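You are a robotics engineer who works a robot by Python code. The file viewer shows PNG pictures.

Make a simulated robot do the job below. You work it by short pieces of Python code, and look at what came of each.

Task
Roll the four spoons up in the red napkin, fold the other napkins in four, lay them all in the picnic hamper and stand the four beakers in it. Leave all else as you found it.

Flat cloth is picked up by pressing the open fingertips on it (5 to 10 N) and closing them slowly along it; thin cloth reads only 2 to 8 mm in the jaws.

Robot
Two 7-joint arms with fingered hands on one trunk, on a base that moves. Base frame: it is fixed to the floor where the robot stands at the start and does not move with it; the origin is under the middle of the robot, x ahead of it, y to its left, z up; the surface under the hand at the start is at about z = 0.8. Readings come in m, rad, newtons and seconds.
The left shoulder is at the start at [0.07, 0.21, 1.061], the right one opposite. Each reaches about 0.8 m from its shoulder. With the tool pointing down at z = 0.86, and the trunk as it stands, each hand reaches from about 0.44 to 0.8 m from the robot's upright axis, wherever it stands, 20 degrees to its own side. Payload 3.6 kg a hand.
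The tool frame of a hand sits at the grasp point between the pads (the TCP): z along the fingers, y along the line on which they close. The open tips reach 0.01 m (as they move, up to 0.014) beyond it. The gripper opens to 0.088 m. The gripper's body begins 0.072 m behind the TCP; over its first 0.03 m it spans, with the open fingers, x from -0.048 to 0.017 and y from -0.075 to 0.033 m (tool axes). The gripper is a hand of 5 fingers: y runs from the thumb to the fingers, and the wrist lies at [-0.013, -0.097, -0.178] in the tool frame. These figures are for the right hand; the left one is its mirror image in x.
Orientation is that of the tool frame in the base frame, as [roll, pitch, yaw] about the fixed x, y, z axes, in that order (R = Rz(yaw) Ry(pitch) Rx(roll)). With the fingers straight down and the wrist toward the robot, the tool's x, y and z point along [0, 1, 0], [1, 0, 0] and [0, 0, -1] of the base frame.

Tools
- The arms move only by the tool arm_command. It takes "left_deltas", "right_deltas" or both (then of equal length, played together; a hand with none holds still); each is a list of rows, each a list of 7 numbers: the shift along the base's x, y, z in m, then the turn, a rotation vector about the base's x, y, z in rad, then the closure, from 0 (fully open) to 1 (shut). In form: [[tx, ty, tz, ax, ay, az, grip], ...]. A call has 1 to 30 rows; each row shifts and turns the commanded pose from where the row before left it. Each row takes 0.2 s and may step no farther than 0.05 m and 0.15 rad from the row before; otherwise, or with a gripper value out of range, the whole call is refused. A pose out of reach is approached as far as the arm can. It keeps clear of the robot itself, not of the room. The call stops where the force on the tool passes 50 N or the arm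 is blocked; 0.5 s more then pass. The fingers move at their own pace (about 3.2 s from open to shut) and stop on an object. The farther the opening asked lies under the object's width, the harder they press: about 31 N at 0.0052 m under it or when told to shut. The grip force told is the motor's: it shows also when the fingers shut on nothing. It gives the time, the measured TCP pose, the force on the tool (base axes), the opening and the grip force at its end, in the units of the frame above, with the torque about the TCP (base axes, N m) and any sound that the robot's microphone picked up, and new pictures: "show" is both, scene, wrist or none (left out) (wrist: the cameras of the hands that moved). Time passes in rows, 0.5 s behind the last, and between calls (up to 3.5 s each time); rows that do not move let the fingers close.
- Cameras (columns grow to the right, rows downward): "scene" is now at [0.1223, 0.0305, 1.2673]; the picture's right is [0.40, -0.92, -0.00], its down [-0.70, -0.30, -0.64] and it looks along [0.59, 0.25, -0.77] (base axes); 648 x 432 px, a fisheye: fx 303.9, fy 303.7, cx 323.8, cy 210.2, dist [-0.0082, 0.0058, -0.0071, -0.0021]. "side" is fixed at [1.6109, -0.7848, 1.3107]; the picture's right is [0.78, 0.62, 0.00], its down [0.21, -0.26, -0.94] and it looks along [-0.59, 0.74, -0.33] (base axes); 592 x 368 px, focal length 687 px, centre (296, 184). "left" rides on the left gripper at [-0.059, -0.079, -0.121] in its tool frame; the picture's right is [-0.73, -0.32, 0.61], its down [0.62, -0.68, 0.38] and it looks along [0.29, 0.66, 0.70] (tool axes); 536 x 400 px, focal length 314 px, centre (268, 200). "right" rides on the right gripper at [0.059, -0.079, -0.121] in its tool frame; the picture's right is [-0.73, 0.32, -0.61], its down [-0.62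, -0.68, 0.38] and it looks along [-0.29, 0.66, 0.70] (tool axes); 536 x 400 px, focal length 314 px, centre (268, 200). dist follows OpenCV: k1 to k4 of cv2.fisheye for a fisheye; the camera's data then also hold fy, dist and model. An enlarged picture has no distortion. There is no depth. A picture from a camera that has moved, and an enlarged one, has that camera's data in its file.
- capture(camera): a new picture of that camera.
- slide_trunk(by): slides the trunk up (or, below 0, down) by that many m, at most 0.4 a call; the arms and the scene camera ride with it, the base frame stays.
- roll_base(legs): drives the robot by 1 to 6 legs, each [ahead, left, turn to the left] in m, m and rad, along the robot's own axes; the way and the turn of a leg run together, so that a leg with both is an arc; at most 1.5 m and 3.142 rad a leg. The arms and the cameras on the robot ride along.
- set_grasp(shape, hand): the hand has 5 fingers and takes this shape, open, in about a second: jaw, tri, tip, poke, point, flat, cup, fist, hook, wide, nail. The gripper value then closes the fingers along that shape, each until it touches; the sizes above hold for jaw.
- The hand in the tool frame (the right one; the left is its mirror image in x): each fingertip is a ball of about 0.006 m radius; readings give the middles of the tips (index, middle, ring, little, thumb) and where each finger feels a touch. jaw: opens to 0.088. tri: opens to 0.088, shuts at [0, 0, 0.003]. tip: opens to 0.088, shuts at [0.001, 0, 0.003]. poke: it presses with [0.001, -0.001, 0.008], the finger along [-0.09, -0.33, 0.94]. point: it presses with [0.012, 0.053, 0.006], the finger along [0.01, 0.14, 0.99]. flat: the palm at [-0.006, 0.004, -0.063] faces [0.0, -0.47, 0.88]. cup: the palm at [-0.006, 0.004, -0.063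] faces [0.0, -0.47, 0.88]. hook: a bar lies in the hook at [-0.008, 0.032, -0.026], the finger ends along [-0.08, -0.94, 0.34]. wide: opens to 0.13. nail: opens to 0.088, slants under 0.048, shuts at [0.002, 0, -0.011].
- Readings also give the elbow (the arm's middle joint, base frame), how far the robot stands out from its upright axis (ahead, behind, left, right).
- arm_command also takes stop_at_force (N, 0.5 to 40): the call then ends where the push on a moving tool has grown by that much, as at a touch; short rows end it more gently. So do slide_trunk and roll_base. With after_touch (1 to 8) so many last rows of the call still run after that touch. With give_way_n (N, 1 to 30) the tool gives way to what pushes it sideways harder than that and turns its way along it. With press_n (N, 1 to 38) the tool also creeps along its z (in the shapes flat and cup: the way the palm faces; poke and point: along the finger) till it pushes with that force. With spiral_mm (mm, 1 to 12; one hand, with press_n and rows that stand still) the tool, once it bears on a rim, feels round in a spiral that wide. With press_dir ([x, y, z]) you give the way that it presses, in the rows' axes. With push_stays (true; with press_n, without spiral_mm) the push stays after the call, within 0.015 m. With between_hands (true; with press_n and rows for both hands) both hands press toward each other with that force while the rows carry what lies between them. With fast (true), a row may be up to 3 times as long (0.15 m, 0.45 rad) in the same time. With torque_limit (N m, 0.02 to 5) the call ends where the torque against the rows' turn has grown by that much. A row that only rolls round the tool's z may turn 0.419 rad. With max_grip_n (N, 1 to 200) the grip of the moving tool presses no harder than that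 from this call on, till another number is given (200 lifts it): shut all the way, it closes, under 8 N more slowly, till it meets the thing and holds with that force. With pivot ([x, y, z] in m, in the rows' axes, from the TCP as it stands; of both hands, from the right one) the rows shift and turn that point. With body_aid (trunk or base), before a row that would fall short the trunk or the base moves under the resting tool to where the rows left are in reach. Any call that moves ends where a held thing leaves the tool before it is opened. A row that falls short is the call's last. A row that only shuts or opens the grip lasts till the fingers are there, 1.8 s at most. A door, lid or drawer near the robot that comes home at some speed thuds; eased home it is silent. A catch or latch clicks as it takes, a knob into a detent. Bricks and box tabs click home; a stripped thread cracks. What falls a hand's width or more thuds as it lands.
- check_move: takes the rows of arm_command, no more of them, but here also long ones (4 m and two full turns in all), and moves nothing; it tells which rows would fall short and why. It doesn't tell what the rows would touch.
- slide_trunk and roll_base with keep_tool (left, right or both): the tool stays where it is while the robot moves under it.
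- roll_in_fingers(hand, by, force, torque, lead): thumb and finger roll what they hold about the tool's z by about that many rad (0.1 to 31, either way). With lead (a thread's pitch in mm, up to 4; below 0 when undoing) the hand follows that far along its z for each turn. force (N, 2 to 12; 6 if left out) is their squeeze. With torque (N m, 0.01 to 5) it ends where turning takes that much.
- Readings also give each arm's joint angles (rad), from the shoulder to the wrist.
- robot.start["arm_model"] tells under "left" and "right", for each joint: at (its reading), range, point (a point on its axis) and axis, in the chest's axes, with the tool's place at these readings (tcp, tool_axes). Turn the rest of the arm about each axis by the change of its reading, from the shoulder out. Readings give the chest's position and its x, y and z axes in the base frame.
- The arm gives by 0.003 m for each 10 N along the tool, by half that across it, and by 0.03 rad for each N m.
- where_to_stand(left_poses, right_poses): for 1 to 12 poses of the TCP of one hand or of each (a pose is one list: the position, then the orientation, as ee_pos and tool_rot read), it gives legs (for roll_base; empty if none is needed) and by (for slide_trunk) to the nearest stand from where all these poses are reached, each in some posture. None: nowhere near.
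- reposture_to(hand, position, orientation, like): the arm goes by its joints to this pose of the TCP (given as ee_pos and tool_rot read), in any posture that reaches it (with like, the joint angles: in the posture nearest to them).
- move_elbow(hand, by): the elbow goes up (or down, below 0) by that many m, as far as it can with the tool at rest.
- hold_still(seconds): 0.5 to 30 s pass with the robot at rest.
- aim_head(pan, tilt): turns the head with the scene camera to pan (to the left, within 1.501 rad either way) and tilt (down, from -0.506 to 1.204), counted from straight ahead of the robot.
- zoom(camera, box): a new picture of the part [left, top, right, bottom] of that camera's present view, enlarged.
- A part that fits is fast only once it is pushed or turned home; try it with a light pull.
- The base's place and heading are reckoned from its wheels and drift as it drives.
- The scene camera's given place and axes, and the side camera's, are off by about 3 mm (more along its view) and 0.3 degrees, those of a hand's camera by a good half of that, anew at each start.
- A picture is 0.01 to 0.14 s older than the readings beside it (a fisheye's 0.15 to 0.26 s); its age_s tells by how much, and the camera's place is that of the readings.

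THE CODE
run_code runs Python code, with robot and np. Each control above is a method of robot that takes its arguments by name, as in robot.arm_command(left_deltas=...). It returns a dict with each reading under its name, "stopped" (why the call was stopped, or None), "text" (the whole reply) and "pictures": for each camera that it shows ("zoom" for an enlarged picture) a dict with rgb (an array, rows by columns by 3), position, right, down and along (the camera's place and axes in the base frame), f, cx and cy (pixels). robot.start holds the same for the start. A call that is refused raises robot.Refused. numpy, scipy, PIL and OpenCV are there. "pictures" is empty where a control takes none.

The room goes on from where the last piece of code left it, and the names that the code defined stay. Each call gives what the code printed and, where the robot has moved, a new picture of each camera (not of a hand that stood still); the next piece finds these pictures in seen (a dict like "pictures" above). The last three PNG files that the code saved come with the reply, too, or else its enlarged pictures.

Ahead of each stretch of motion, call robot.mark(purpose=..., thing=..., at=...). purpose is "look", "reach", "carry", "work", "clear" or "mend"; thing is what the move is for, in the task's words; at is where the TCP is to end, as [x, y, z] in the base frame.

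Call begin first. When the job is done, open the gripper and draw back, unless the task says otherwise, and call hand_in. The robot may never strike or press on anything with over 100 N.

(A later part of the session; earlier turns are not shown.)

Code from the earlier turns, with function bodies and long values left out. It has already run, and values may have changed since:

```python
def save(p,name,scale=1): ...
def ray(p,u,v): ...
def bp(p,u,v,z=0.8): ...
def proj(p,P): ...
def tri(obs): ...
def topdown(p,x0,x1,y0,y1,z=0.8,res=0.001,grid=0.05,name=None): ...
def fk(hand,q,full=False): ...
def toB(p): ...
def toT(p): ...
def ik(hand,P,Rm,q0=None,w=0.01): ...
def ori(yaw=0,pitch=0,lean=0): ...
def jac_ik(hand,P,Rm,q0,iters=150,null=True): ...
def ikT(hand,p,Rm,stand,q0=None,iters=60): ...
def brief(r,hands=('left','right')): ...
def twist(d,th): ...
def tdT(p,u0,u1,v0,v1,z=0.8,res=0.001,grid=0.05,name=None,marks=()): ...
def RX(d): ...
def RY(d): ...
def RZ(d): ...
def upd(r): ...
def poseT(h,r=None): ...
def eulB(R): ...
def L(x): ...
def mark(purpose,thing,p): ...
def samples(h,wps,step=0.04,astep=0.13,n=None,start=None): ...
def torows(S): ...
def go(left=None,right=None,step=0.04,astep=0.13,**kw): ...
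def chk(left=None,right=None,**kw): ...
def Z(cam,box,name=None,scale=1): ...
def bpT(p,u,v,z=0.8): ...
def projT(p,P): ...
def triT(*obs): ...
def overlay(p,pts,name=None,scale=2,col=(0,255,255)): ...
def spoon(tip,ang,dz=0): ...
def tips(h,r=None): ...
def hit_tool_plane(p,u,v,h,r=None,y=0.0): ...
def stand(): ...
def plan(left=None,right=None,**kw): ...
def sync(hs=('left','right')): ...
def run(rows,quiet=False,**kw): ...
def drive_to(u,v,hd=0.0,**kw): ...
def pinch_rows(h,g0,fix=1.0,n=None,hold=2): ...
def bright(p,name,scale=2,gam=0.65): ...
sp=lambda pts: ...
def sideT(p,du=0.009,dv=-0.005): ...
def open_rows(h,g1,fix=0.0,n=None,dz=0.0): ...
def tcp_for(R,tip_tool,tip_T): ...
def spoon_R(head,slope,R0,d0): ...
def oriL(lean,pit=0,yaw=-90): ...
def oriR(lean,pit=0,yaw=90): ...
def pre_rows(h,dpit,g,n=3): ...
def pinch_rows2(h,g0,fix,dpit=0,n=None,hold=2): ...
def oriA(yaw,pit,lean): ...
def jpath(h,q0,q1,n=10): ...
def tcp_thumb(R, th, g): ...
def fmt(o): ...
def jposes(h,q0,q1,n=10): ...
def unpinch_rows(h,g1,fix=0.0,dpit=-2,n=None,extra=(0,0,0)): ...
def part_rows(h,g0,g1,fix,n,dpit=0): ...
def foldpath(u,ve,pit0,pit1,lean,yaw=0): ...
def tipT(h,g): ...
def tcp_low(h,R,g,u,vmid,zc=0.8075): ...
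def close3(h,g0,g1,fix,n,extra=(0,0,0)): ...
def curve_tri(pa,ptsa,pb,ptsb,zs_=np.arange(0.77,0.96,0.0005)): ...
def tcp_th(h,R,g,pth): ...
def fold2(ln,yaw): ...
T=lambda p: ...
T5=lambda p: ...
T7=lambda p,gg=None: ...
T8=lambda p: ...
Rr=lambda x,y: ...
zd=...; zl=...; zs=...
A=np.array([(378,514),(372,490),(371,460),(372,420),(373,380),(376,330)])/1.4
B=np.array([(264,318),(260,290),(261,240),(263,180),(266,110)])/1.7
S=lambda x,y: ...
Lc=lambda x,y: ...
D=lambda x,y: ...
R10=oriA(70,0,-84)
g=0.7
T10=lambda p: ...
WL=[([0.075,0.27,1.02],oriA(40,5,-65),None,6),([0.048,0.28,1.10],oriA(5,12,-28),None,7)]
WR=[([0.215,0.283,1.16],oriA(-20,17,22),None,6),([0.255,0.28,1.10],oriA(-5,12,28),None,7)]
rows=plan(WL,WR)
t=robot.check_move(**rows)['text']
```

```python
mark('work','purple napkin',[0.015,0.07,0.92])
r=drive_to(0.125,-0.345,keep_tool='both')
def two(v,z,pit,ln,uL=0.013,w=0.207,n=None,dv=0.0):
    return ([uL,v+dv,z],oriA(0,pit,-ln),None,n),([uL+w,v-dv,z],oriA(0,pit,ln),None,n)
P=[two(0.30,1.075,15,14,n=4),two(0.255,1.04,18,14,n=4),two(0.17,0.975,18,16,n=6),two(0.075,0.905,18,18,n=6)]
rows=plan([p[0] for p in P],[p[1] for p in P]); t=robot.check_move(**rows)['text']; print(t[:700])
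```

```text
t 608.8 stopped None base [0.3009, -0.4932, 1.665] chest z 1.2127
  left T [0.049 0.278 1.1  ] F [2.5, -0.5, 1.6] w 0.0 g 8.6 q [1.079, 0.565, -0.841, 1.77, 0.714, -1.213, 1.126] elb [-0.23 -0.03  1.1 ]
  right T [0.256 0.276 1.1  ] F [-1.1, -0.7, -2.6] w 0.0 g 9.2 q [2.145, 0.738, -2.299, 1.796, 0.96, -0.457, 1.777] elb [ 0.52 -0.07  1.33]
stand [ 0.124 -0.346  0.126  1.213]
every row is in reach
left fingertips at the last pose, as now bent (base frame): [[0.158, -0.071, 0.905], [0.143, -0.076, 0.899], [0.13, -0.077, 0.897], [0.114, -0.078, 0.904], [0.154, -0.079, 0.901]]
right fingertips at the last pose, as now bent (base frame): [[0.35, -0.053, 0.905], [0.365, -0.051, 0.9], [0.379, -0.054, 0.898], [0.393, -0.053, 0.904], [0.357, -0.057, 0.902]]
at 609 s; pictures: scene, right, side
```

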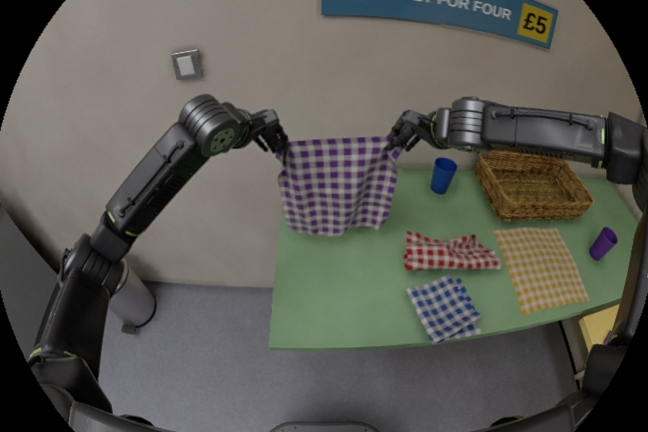

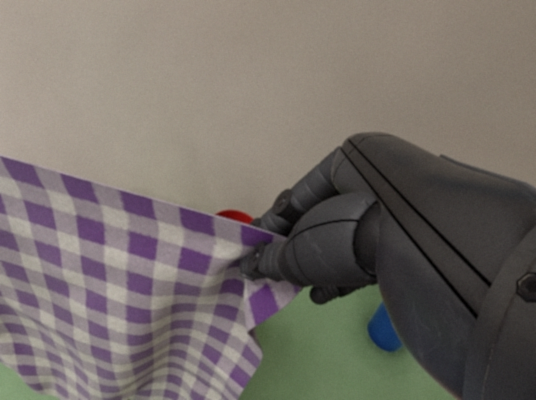

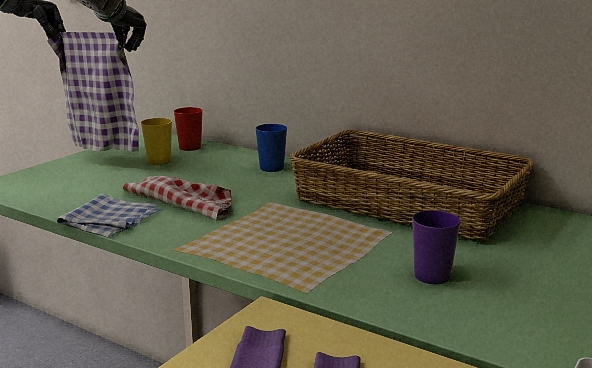

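```python
z=Z('scene',[230,200,440,370]); tdT(z,-0.05,0.40,-0.05,0.42,z=0.80,res=0.0006,grid=0.02,name='a.png')
```

```text
at 609 s; pictures: a.png
```

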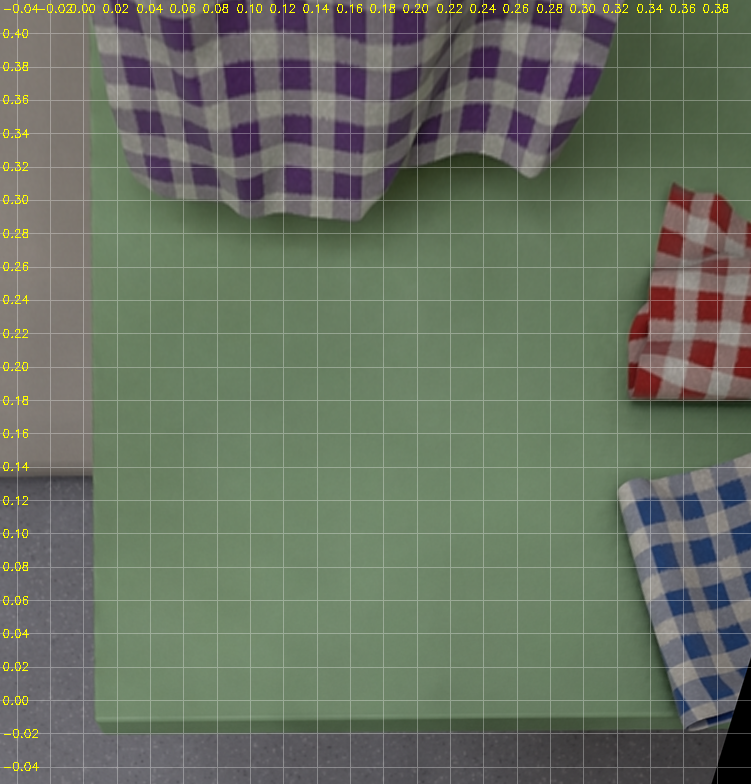

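```python
P=[two(0.30,1.082,15,14,0.018,n=4),two(0.25,1.052,18,14,0.018,n=4),two(0.165,0.98,18,16,0.018,n=6),two(0.07,0.905,18,18,0.018,n=7)]
rows=plan([p[0] for p in P],[p[1] for p in P]); t=robot.check_move(**rows)['text']; print(t[:100])
if t.startswith('every'):
    r=run(rows,max_grip_n=9)
    z=Z('scene',[240,200,420,350]); bright(z,'a.png',1.4); bright(Z('side',[0,80,170,220]),'c.png',1.6)
```

```text
every row is in reach
left fingertips at the last pose, as now bent (base frame): [[0.163, -0.075, 0
t 614.2 stopped None base [0.3009, -0.4932, 1.665] chest z 1.2126
  left T [0.017 0.069 0.905] F [1.7, 0.6, 1.1] w 0.0 g 8.7 q [0.38, 0.932, -1.054, 2.386, -0.105, -1.096, 1.473] elb [-0.32 -0.19  1.03]
  right T [0.224 0.07  0.906] F [-0.7, 0.1, -1.6] w 0.0 g 9.0 q [1.388, 0.888, -2.159, 2.386, -0.168, -1.204, 2.152] elb [ 0.56 -0.07  1.16]
  > left joints allow a turn about the tool's z of: [5.76, -0.349]
  > right joints allow a turn about the tool's z of: [0.175, -5.585]
at 614 s; pictures: scene, right, left, side, a.png, c.png
```

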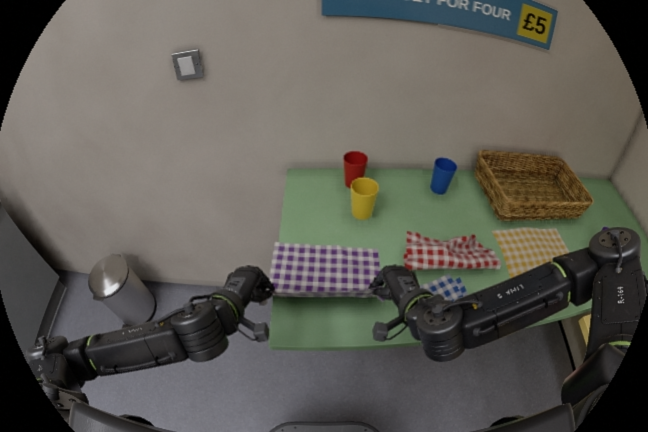

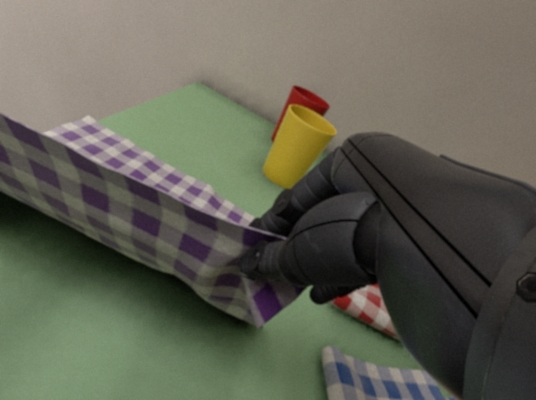

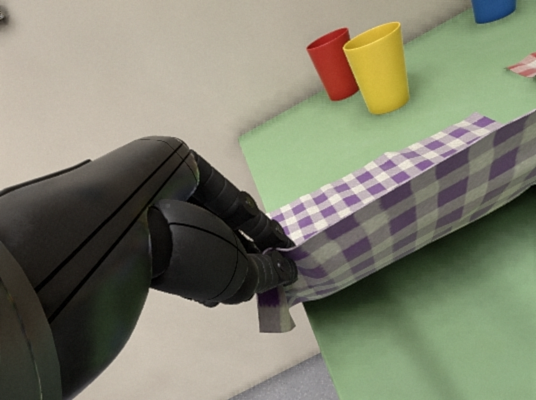

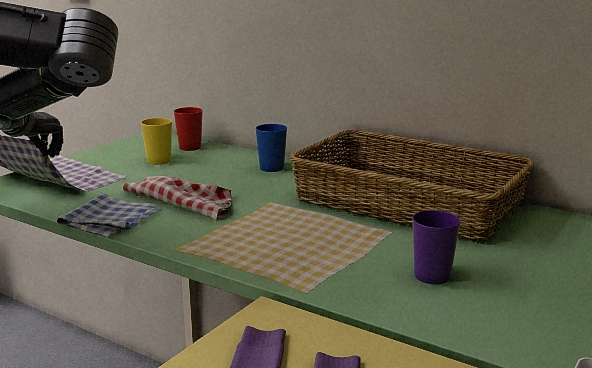

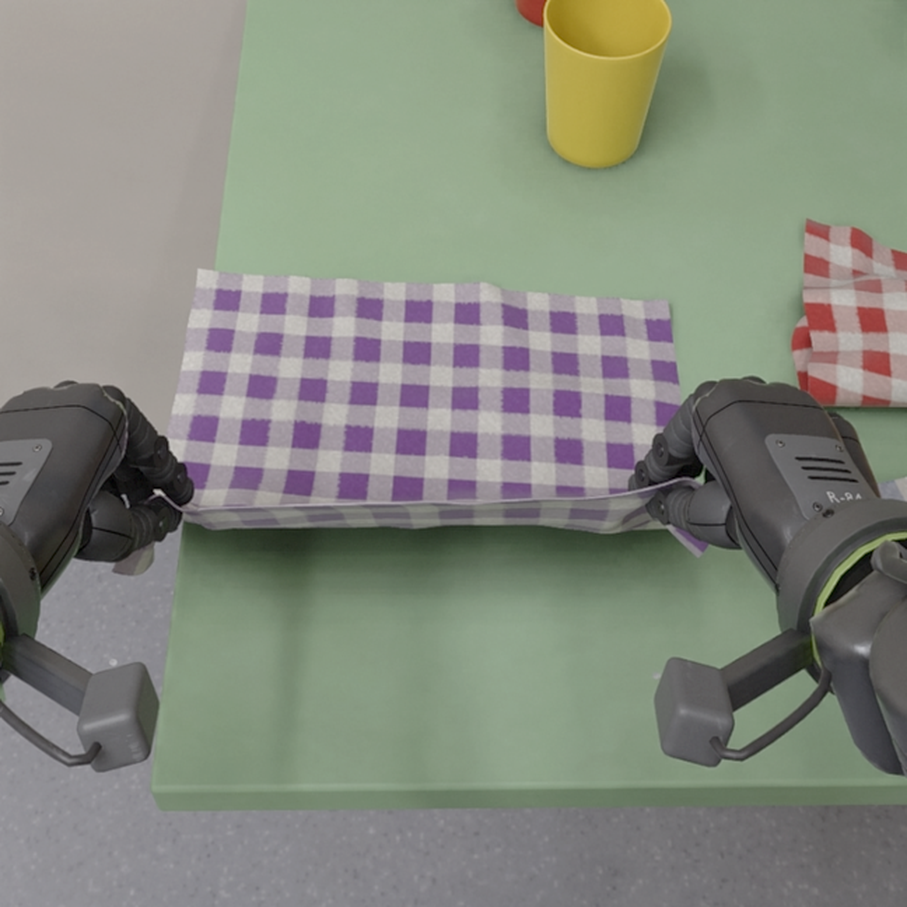

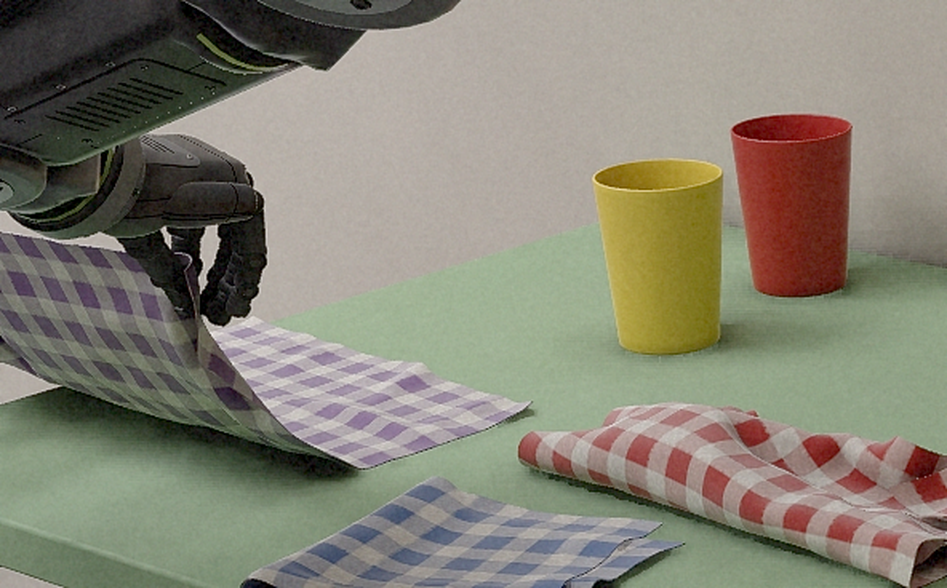

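```python
for a in [(198,269),(669,301),(170,420),(680,395),(440,283)]: print(bpT(z,a[0]/1.4,a[1]/1.4,0.802).round(4))
bright(Z('left',[220,200,400,380]),'a.png',1.2); bright(Z('right',[160,190,340,370]),'b.png',1.2)
```

```text
[-0.004  0.271  0.802]
[0.263 0.248 0.802]
[-0.008  0.171  0.802]
[0.261 0.187 0.802]
[0.134 0.261 0.802]
at 614 s; pictures: a.png, b.png
```

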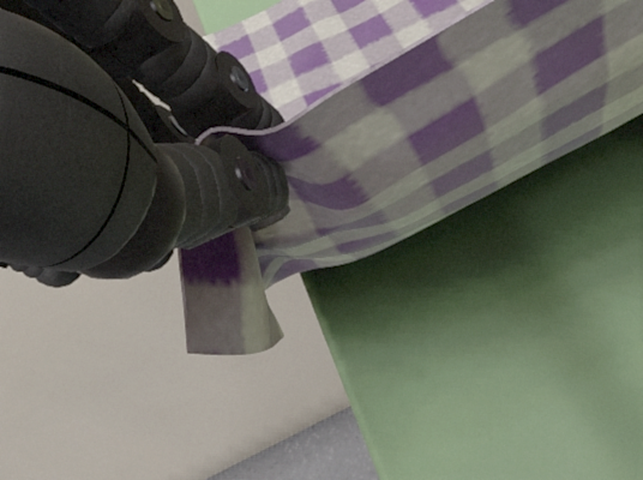

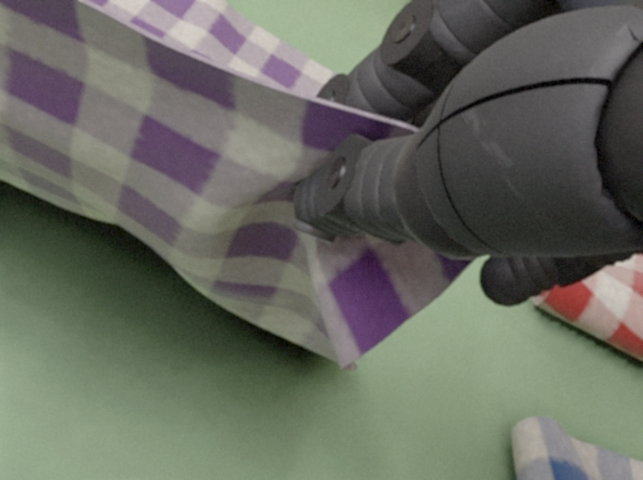

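```python
mark('work','purple napkin',[0.025,0.25,0.825])
P=[two(0.115,0.92,0,18,0.02,n=3,dv=0.004),two(0.155,0.905,-18,16,0.022,n=3,dv=0.007),two(0.20,0.865,-30,13,0.024,n=3,dv=0.01),two(0.238,0.826,-35,10,0.025,n=4,dv=0.0105)]
for p in P: p[1][0][0]-=0.001
rows=plan([p[0] for p in P],[p[1] for p in P]); t=robot.check_move(**rows)['text']; print(t[:600])
if t.startswith('every'):
    r=run(rows,max_grip_n=9)
    z=Z('scene',[245,205,410,335]); bright(z,'a.png',1.4); bright(Z('side',[10,125,140,215]),'c.png',1.6)
```

```text
every row is in reach
left fingertips at the last pose, as now bent (base frame): [[0.154, 0.101, 0.822], [0.138, 0.093, 0.824], [0.125, 0.092, 0.823], [0.11, 0.097, 0.829], [0.149, 0.093, 0.827]]
right fingertips at the last pose, as now bent (base frame): [[0.347, 0.097, 0.822], [0.363, 0.096, 0.82], [0.377, 0.094, 0.825], [0.39, 0.102, 0.83], [0.355, 0.094, 0.825]]
t 617.5 stopped None base [0.3009, -0.4932, 1.665] chest z 1.2127
  left T [0.024 0.249 0.826] F [0.0, -1.4, -0.8] w 0.0 g 8.9 q [1.169, 0.225, -1.365, 0.717, 1.335, -1.243, 0.56] elb [-0.13  0.    1.1 ]
  right T [0.231 0.228 0.826] F [1.2, 1.3, -1.2] w 0.0 g 8.9 q [1.415, 0.319, -1.998, 0.949, 1.836, -0.976, 0.674] elb [0.4  0.01 1.15]
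  > left joints allow a turn about the tool's z of: [0.524, -0.524]
  > right joints allow a turn about the tool's z of: [0.873, -0.873]
at 618 s; pictures: scene, right, left, side, a.png, c.png
```

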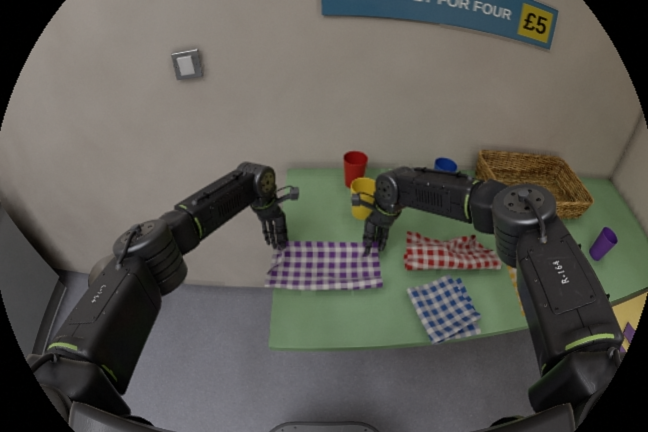

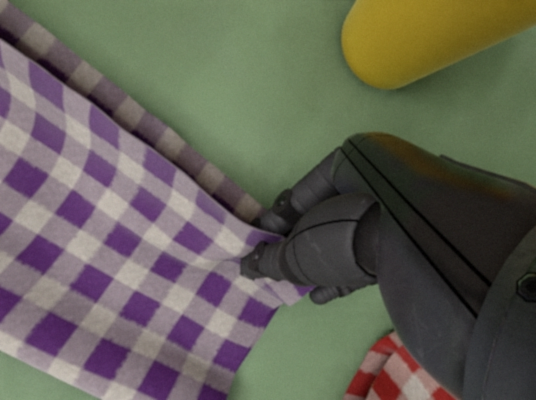

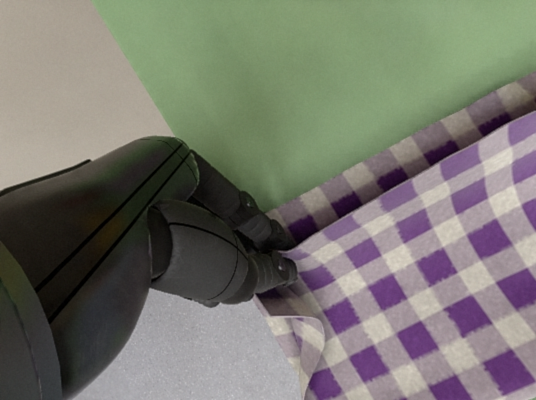

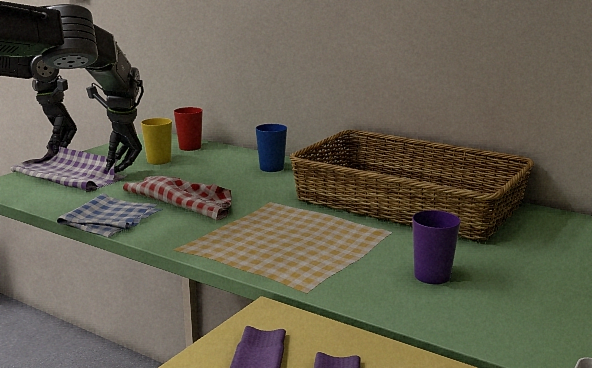

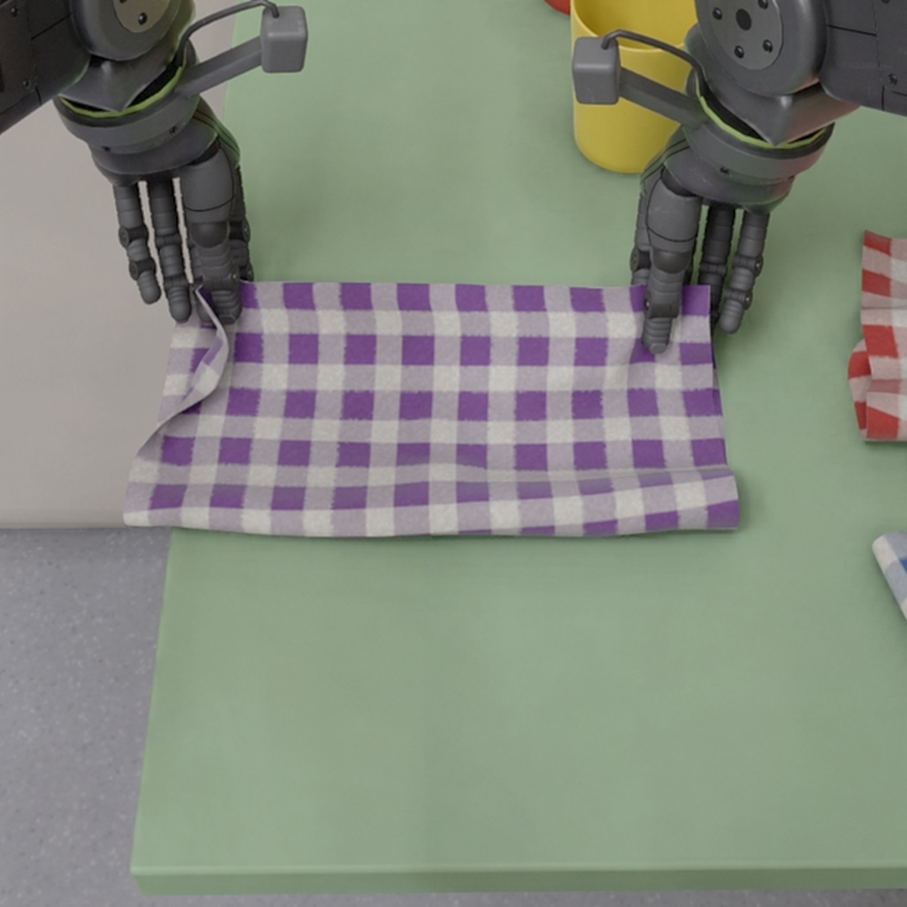

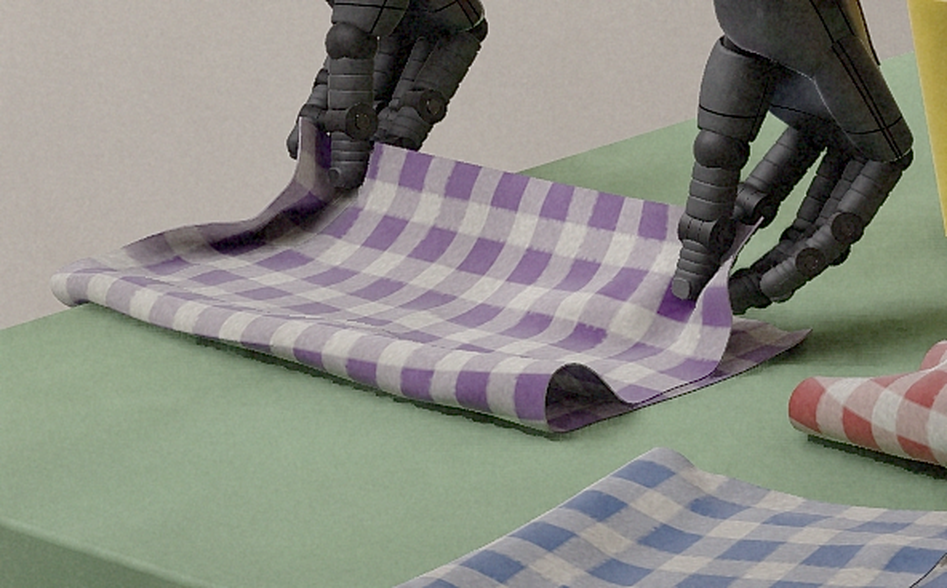

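```python
mark('clear','purple napkin',[-0.03,0.27,0.86])
WL=[([0.024,0.250,0.819],oriA(0,-24,-5),1.0,3),([0.022,0.246,0.8185],oriA(0,-18,-3),0.84,3),([-0.022,0.250,0.816],None,0.82,6),([-0.035,0.262,0.82],None,0.75,2),([-0.035,0.26,0.86],oriA(-15,-10,0),0.6,3)]
WR=[([0.231,0.226,0.822],None,1.0,3),([0.231,0.224,0.827],None,0.75,3),([0.233,0.256,0.831],oriA(0,-30,10),0.72,6),([0.236,0.256,0.85],None,0.7,2),([0.25,0.245,0.88],oriA(0,-20,10),0.6,3)]
rows=plan(WL,WR); t=robot.check_move(**rows)['text']; print(t[:600])
if t.startswith('every'):
    r=run(rows)
    z=Z('scene',[240,210,400,330]); tdT(z,-0.05,0.30,0.08,0.32,z=0.805,res=0.0004,grid=0.02,name='a.png'); bright(Z('side',[0,135,130,215]),'b.png',1.6)
```

```text
every row is in reach
left fingertips at the last pose, as now bent (base frame): [[0.093, 0.106, 0.856], [0.076, 0.103, 0.858], [0.063, 0.106, 0.86], [0.051, 0.112, 0.87], [0.086, 0.099, 0.858]]
right fingertips at the last pose, as now bent (base frame): [[0.365, 0.118, 0.877], [0.38, 0.117, 0.875], [0.394, 0.114, 0.878], [0.407, 0.12, 0.884], [0.372, 0.113, 0.878]]
t 621.8 stopped None base [0.3009, -0.4932, 1.665] chest z 1.2136
  left T [-0.036  0.26   0.86 ] F [0.4, -0.1, 0.2] w 0.0354 g 0.2 q [1.203, 0.609, -1.496, 1.346, 1.04, -0.956, 0.595] elb [-0.24 -0.03  1.12]
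  right T [0.249 0.245 0.881] F [1.0, 1.0, -1.4] w 0.0354 g 0.0 q [1.606, 0.485, -2.098, 1.312, 1.588, -0.777, 0.955] elb [0.45 0.   1.21]
  > left joints allow a turn about the tool's z of: [1.222, -1.571]
  > right joints allow a turn about the tool's z of: [1.222, -1.222]
at 622 s; pictures: scene, right, left, side, a.png, b.png
```

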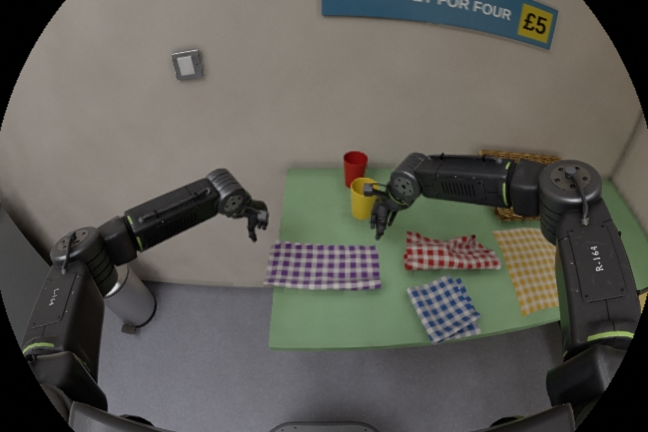

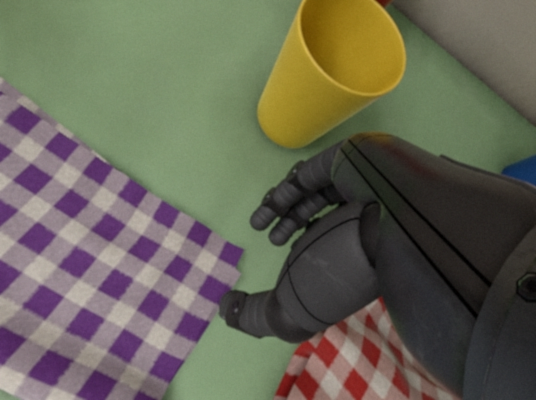

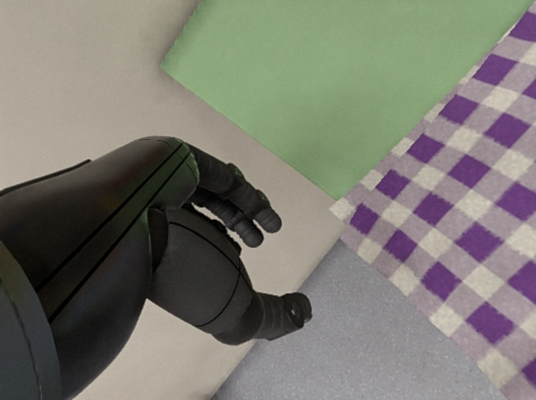

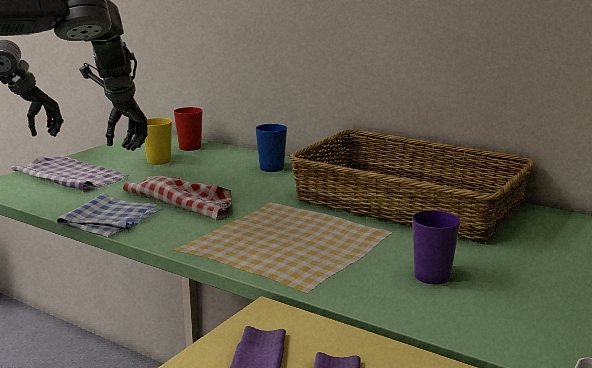

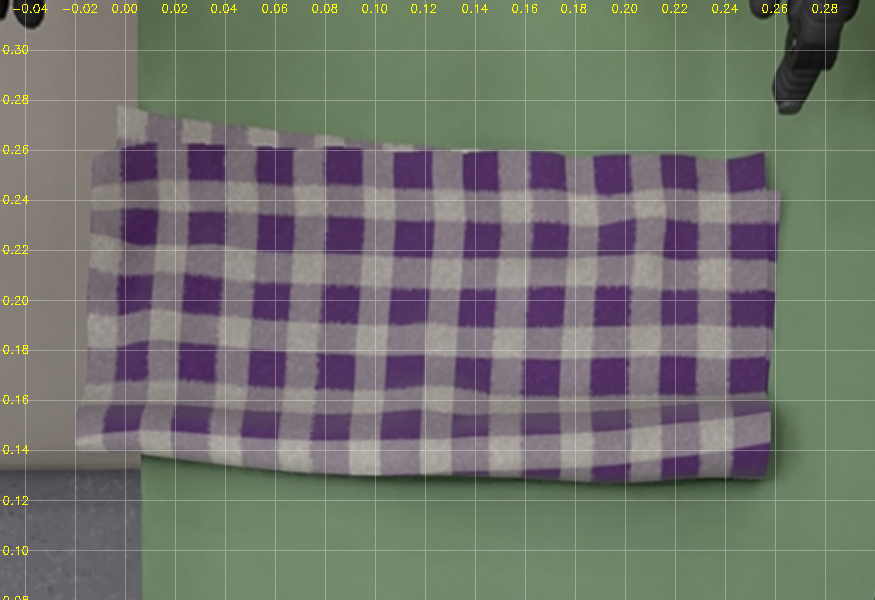

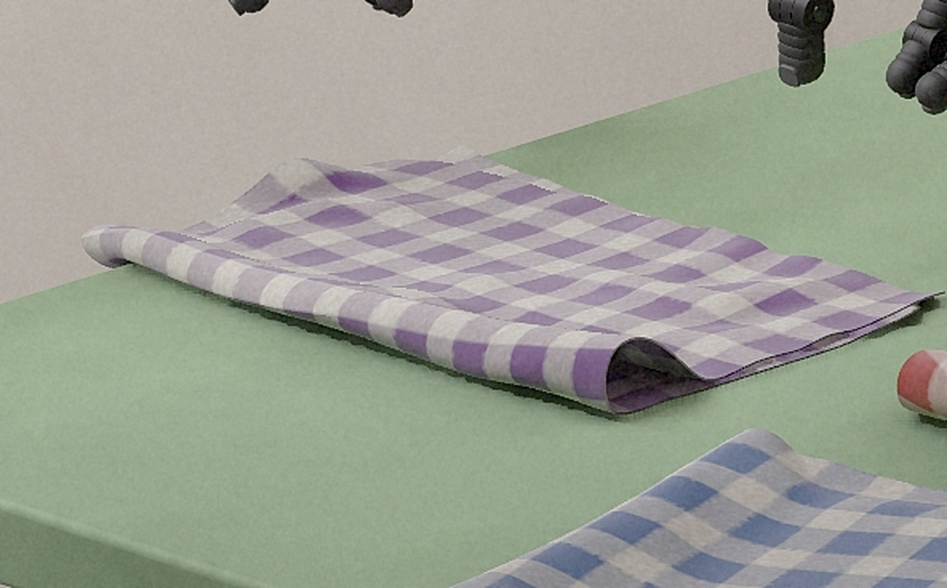

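```python
R2=oriA(-90,42,17); g=0.33; vv=0.21
T2=lambda p,gg:tcp_th('left',R2,gg,p)
mark('reach','purple napkin',[0.0,vv,0.81])
WL=[([-0.04,0.235,0.86],oriA(-55,15,8),0.45,7),(T2([-0.045,vv,0.81],g),R2,g,7),(T2([-0.04,vv,0.775],g),None,g,3),(T2([-0.015,vv,0.775],g),None,g,2)]
WR=[([0.33,0.19,0.92],oriA(5,-5,12),0.4,9),([0.41,0.15,0.93],oriA(10,5,15),0.2,10)]
rows=plan(WL,WR); t=robot.check_move(**rows)['text']; print(t[:500])
if t.startswith('every'):
    r=run(rows); print(tips('left').round(4))
    zs=Z('scene',[235,225,325,305]); bright(zs,'b.png',1.2,0.8); zl=Z('left',[170,130,460,400]); bright(zl,'a.png',1.6)
```

```text
every row is in reach
left fingertips at the last pose, as now bent (base frame): [[0.156, 0.056, 0.813], [0.153, 0.069, 0.816], [0.147, 0.081, 0.822], [0.139, 0.09, 0.833], [0.119, 0.057, 0.783]]
right fingertips at the last pose, as now bent (base frame): [[0.528, 0.057, 0.931], [0.541, 0.061, 0.928], [0.554, 0.065, 0.927], [0.569, 0.07, 0.933], [0.545, 0.012, 0.927]]
t 626.9 stopped None base [0.3009, -0.4932, 1.665] chest z 1.2123
  left T [0.01  0.209 0.8  ] F [2.8, 3.5, 3.9] w 0.0572 g 0.1 q [0.661, 0.463, -0.857, 0.791, 2.442, -1.126, -2.169] elb [-0.2  -0.09  1.  ]
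  right T [0.409 0.149 0.931] F [0.5, 0.1, -1.8] w 0.0686 g 0.1 q [1.73, 1.321, -2.157, 1.965, 1.105, -0.415, 0.813] elb [ 0.63 -0.18  1.21]
  > left joints allow a turn about the tool's z of: [0.349, -1.745]
  > right joints allow a turn about the tool's z of: [2.618, 0.0]
[[ 0.039  0.205  0.821]
 [ 0.035  0.219  0.824]
 [ 0.032  0.231  0.83 ]
 [ 0.023  0.241  0.84 ]
 [-0.016  0.21   0.775]]
at 627 s; pictures: scene, right, left, side, b.png, a.png
```

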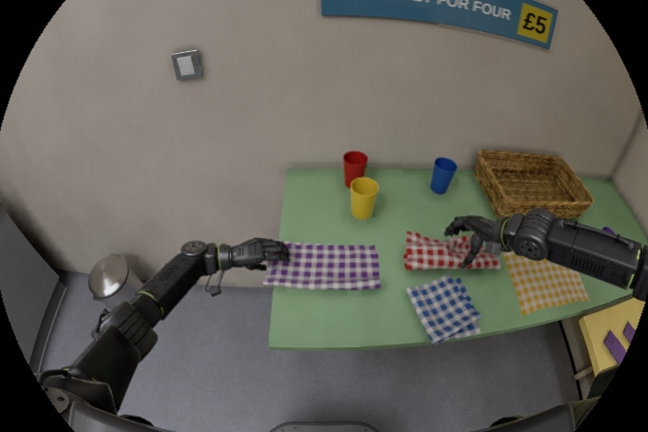

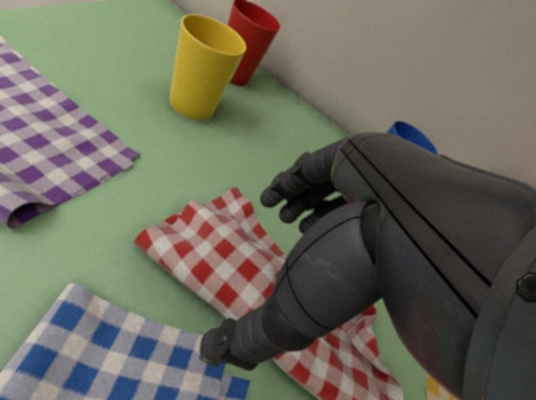

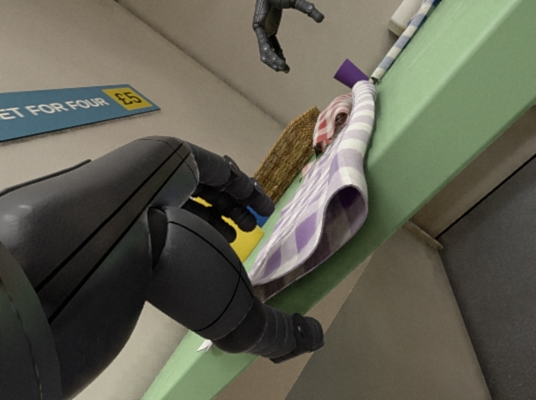

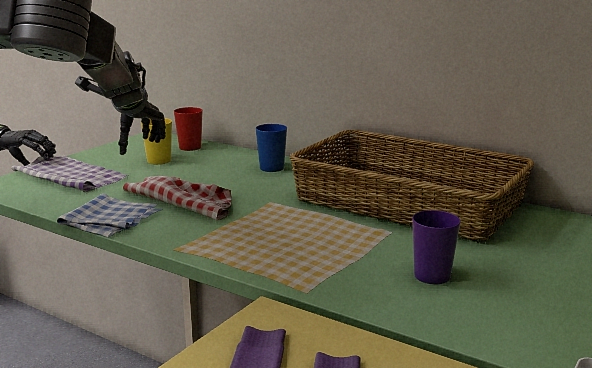

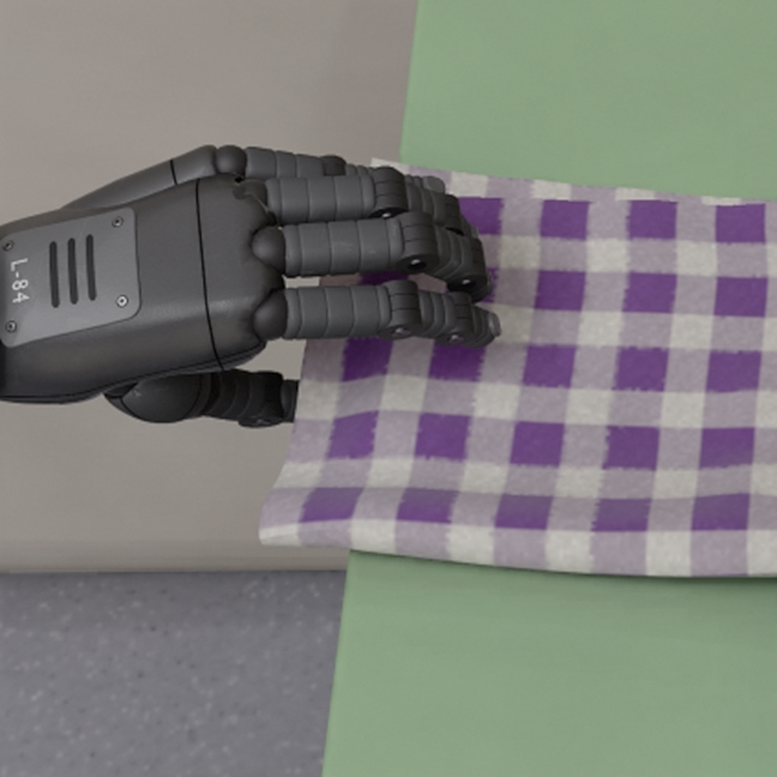

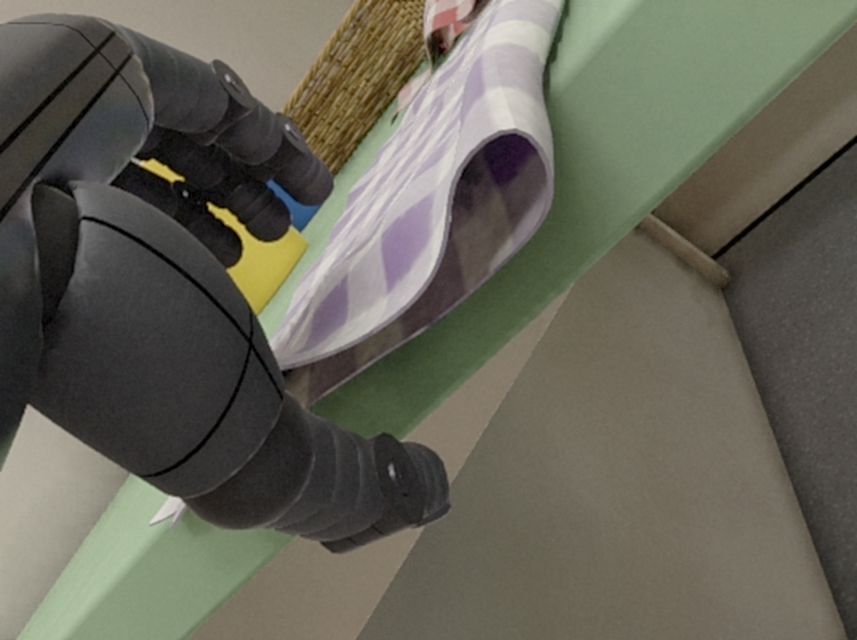

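```python
print([bpT(zl,400/1.6,347/1.6,z_).round(3) for z_ in (0.792,0.796,0.8)])
WL=[(T2([-0.015,vv,0.7745],0.565),None,0.565,4),(None,None,None,1),(T2([-0.0215,vv,0.7745],0.565),None,0.565,3),(T2([-0.018,vv,0.778],0.4),None,0.4,3),(T2([-0.002,vv,0.778],0.38),None,0.38,2),(T2([-0.003,vv,0.792],0.38),None,0.38,2),(T2([-0.003,vv,0.803],0.5),None,0.5,3)]
rows=plan(WL,None); t=robot.check_move(**rows)['text']; print(t[:100])
r=run(rows); print(tips('left').round(4))
bright(Z('left',[170,130,460,400]),'a.png',1.4)
bright(Z('scene',[235,225,325,305]),'b.png',1.1,0.8)
```

```text
[array([-0.011,  0.193,  0.792]), array([-0.026,  0.183,  0.796]), array([-0.04 ,  0.172,  0.8  ])]
every row is in reach
left fingertips at the last pose, as now bent (base frame): [[0.172, 0.057, 0.
t 631.6 stopped None base [0.3009, -0.4932, 1.665] chest z 1.2123
  left T [0.016 0.209 0.823] F [3.7, 4.1, 4.3] w 0.0437 g 0.3 q [0.642, 0.51, -0.834, 0.937, 2.403, -1.063, -2.077] elb [-0.22 -0.1   1.  ]
  > left joints allow a turn about the tool's z of: [1.222, -1.571]
[[ 0.039  0.205  0.839]
 [ 0.037  0.219  0.842]
 [ 0.032  0.232  0.847]
 [ 0.025  0.241  0.857]
 [-0.005  0.21   0.802]]
at 632 s; pictures: scene, left, side, a.png, b.png
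```

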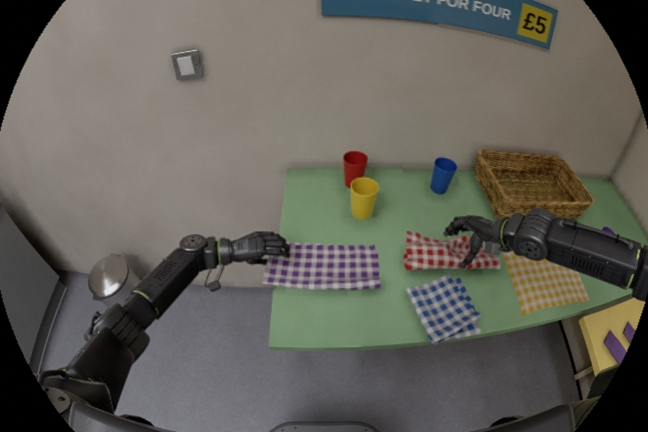

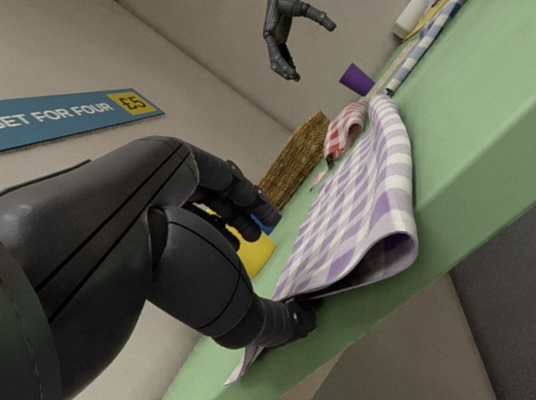

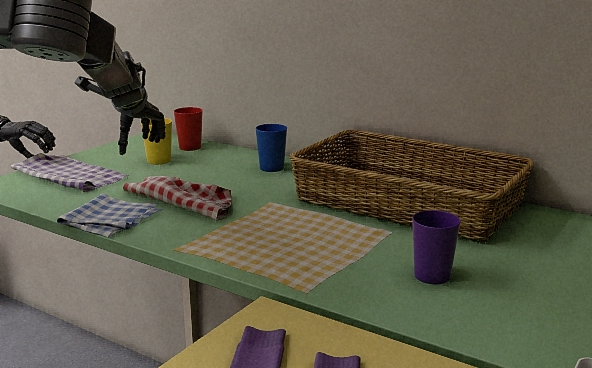

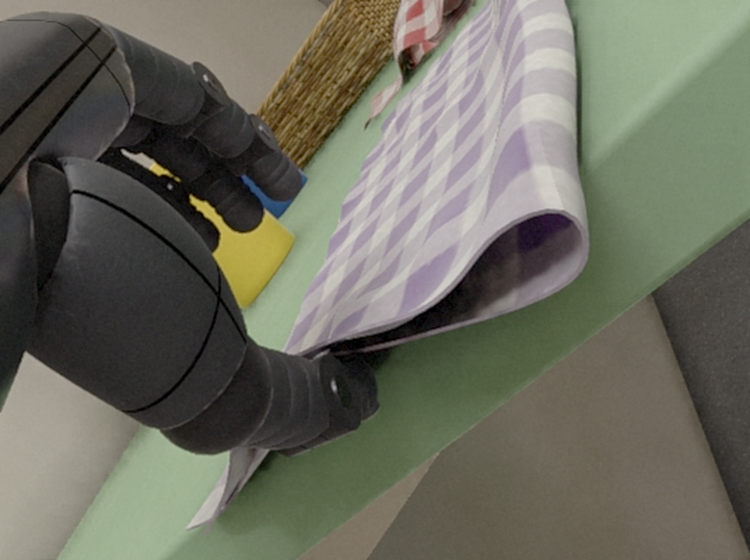

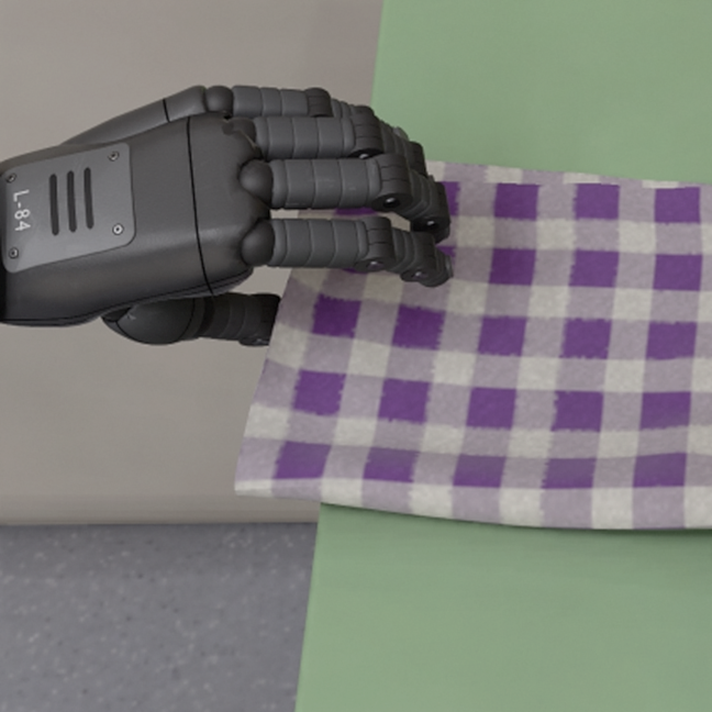

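```python
mark('work','purple napkin',[0.235,0.202,0.828])
r=run({'left_deltas':close3('left',0.5,1,-1,8,(0.003,0,0.003))+[[0,0,0,0,0,0,1]]*2},max_grip_n=8)
WL=[([0.012,0.209,0.828],oriA(-90,30,15),None,2),([0.05,0.208,0.858],oriA(-90,3,12),None,4),([0.10,0.206,0.892],oriA(-90,-18,12),None,4),([0.145,0.205,0.895],oriA(-88,-27,12),None,3),([0.19,0.203,0.865],oriA(-86,-28,15),None,3),([0.23,0.202,0.831],oriA(-84,-28,15),None,3)]
rows=plan(WL,None); t=robot.check_move(**rows)['text']; print(t[:500])
if t.startswith('every'):
    r=run(rows,max_grip_n=8)
    bright(Z('scene',[280,205,410,315]),'c.png',1.2); bright(Z('side',[30,125,150,205]),'b.png',1.5)
```

```text
t 634.3 stopped None base [0.3009, -0.4932, 1.665] chest z 1.2123
  left T [0.002 0.209 0.813] F [3.5, 4.1, 4.6] w 0.0 g 7.9 q [0.644, 0.496, -0.819, 0.86, 2.407, -1.119, -2.121] elb [-0.21 -0.1   1.  ]
  > left joints allow a turn about the tool's z of: [0.524, -1.571]
every row is in reach
left fingertips at the last pose, as now bent (base frame): [[0.357, 0.065, 0.825], [0.353, 0.08, 0.829], [0.353, 0.092, 0.837], [0.359, 0.103, 0.849], [0.348, 0.069, 0.831]]
t 638.9 stopped None base [0.3009, -0.4932, 1.665] chest z 1.2132
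  left T [0.23  0.201 0.832] F [0.0, -0.2, 2.0] w 0.0 g 8.6 q [1.215, -0.201, -1.632, 0.784, 1.185, -1.096, -0.539] elb [ 0.   -0.01  1.11]
  > left joints allow a turn about the tool's z of: [0.175, -1.396]
at 639 s; pictures: scene, left, side, c.png, b.png
```

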